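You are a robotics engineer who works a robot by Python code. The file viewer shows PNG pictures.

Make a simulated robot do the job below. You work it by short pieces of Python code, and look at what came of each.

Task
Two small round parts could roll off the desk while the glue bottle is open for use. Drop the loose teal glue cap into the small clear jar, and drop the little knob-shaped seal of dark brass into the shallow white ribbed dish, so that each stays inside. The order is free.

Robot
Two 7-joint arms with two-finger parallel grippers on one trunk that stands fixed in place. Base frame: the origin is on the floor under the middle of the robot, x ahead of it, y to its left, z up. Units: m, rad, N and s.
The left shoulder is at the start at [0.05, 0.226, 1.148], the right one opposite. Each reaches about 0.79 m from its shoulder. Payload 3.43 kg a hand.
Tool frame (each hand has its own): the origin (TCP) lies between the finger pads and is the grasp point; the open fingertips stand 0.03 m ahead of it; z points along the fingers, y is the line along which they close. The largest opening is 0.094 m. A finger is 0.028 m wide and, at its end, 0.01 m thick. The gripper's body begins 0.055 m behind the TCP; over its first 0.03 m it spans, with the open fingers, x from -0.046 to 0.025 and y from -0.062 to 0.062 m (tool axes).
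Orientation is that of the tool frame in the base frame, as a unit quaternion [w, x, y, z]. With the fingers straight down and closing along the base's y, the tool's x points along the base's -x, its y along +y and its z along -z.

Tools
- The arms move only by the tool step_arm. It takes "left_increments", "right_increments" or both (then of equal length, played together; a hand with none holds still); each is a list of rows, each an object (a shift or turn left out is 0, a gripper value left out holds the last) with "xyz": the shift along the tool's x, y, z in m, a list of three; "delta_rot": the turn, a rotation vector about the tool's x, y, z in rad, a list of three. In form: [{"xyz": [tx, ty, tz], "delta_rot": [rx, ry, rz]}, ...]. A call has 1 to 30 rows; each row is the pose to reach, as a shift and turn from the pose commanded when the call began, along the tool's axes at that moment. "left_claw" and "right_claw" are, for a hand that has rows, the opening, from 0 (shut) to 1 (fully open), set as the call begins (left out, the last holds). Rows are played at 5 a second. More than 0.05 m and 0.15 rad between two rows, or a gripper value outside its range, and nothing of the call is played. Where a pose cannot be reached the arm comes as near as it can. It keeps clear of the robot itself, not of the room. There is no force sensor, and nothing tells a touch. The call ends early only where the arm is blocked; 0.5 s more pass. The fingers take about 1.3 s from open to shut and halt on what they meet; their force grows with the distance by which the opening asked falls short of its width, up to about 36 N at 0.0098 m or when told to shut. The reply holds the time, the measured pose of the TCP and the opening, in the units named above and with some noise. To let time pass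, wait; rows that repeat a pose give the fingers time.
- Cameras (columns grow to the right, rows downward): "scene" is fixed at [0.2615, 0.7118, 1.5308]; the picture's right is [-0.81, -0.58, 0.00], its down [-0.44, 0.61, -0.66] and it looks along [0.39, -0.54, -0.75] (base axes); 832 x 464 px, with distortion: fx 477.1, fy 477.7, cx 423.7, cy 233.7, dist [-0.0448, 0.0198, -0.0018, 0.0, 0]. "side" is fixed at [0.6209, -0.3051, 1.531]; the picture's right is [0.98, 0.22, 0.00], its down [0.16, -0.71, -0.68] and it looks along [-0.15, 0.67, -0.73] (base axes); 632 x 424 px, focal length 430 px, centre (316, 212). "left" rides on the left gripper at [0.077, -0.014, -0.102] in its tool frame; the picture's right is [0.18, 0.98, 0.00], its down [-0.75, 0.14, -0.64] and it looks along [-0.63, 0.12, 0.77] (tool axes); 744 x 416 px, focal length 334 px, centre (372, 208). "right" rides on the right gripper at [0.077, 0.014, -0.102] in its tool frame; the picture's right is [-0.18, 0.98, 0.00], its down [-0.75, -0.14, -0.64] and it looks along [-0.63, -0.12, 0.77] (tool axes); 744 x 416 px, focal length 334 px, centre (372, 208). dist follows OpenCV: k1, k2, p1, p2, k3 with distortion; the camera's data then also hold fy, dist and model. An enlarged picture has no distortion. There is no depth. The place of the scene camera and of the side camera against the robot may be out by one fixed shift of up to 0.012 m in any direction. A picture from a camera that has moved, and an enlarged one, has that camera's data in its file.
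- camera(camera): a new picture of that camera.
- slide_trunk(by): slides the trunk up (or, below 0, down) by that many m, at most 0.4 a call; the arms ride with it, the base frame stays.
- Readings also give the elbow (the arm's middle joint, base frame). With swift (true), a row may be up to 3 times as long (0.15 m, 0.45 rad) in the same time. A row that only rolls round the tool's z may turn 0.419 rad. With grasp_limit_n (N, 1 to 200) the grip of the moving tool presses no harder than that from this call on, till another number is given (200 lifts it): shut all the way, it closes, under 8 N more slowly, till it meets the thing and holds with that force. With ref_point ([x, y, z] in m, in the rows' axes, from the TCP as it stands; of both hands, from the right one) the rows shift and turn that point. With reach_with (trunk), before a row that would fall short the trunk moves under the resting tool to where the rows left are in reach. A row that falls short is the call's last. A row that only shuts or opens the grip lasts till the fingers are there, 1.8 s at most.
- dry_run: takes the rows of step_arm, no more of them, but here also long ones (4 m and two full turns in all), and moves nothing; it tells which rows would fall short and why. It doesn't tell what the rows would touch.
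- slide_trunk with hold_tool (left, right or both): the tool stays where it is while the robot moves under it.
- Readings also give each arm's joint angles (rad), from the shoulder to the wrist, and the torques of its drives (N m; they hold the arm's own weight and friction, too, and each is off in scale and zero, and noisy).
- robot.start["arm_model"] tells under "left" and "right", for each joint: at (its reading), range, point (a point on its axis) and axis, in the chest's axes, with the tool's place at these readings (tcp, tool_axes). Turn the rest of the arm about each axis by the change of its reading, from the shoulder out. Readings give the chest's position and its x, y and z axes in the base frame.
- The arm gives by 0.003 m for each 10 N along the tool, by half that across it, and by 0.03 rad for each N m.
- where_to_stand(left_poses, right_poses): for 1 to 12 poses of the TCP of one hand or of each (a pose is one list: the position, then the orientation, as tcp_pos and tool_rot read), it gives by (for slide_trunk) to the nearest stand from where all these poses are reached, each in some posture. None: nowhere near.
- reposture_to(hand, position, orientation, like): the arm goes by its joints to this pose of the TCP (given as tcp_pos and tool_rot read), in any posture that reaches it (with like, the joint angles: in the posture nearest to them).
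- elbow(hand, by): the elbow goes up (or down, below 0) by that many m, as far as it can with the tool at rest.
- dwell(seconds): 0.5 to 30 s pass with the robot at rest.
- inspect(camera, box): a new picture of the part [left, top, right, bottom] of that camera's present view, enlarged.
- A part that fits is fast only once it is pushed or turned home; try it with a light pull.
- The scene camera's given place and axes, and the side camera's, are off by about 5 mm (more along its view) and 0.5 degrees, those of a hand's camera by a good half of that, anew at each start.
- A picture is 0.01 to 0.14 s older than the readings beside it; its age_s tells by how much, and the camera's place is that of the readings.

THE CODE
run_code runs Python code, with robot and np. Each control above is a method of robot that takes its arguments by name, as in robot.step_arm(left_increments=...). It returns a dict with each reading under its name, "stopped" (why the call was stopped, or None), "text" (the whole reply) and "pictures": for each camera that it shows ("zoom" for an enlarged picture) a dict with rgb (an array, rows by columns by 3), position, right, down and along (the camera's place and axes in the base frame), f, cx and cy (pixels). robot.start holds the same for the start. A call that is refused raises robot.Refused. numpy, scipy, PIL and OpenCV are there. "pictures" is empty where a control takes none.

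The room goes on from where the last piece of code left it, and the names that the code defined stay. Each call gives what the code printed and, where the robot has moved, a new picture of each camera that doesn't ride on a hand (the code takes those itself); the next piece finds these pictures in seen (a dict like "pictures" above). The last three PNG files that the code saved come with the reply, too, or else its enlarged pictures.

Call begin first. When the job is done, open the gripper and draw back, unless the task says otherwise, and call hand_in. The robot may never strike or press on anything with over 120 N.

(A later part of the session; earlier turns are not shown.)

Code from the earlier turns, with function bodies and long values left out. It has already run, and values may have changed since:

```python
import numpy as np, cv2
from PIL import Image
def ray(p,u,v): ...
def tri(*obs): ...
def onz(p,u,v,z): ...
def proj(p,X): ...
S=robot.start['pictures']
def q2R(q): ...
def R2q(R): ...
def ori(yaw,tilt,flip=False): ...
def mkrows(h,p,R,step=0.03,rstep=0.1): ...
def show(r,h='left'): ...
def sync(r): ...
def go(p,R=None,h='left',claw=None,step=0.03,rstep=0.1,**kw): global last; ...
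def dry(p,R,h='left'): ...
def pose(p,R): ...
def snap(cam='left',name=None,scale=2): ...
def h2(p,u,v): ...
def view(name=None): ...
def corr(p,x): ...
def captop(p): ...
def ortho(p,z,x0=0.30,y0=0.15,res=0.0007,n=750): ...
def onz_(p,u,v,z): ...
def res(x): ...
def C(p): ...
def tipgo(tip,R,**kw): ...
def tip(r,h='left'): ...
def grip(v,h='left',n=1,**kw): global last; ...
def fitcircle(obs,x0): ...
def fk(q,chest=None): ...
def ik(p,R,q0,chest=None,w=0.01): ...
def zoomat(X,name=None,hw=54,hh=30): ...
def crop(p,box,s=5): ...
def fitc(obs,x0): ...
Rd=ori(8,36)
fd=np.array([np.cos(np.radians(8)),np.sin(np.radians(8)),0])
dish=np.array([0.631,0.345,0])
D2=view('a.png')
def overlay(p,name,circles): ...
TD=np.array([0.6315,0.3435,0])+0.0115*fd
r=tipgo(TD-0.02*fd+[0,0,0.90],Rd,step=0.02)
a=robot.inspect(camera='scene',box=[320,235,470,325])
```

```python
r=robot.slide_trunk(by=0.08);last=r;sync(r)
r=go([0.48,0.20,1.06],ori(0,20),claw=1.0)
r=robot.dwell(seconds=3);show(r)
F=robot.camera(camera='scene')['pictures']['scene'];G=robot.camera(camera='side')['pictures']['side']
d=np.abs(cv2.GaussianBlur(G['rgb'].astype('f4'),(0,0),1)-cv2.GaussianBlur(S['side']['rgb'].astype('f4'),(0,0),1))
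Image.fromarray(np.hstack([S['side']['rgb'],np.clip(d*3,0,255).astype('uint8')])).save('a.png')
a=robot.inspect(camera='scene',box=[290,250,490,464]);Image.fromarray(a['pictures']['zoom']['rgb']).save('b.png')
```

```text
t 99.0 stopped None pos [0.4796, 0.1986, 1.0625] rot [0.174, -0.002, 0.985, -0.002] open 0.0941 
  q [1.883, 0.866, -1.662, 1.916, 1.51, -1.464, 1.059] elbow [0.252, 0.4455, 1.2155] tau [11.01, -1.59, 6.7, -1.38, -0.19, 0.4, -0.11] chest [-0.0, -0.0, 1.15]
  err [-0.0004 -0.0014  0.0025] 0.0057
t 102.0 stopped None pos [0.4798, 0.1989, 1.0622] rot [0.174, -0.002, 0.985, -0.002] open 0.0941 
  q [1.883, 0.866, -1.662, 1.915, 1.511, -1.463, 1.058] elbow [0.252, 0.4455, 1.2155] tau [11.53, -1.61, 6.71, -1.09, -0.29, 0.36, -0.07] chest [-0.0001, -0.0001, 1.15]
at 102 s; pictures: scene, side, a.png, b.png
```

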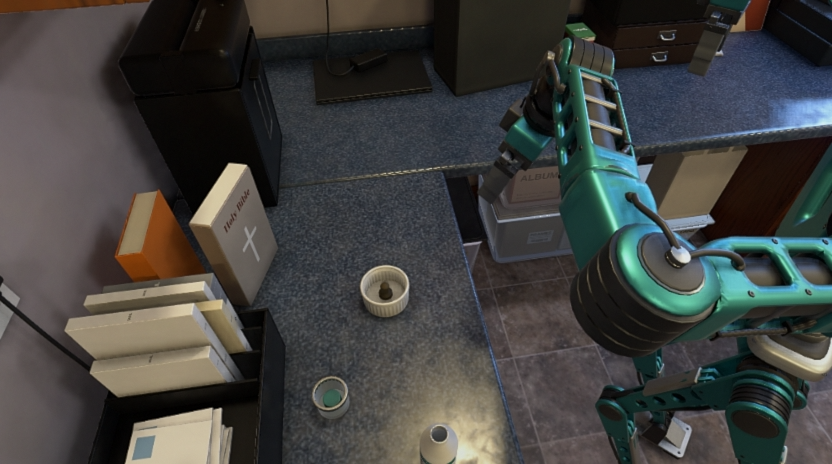

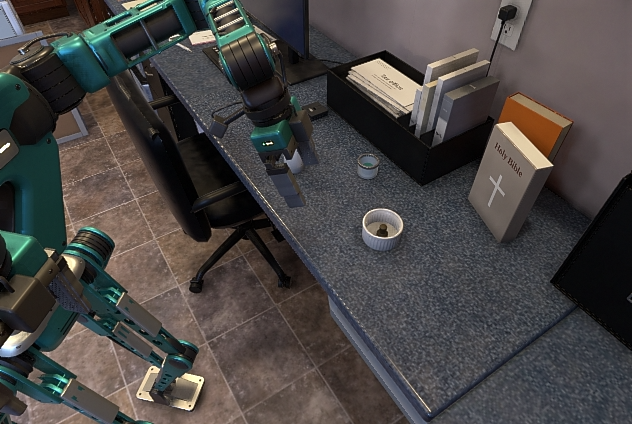

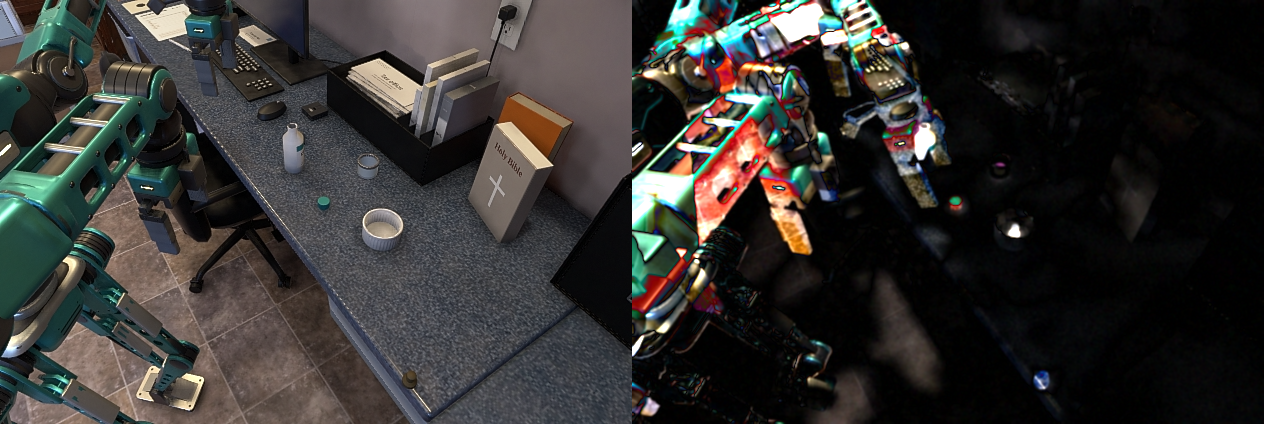

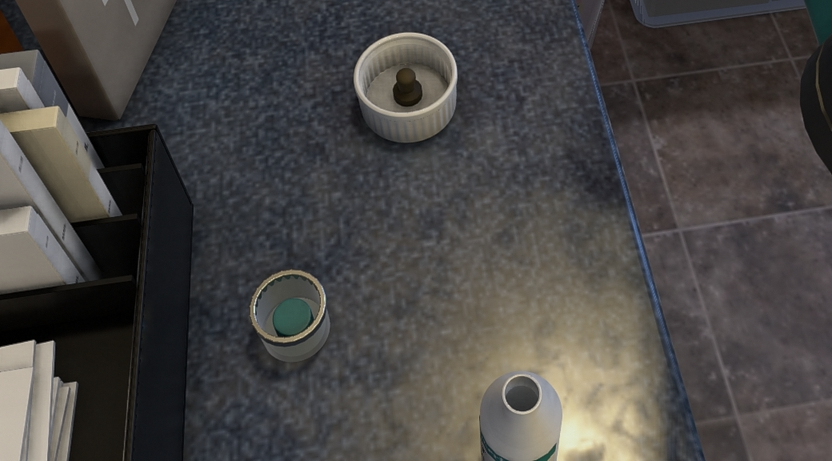

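Request:
hand_in()

```text
Handed in.
```

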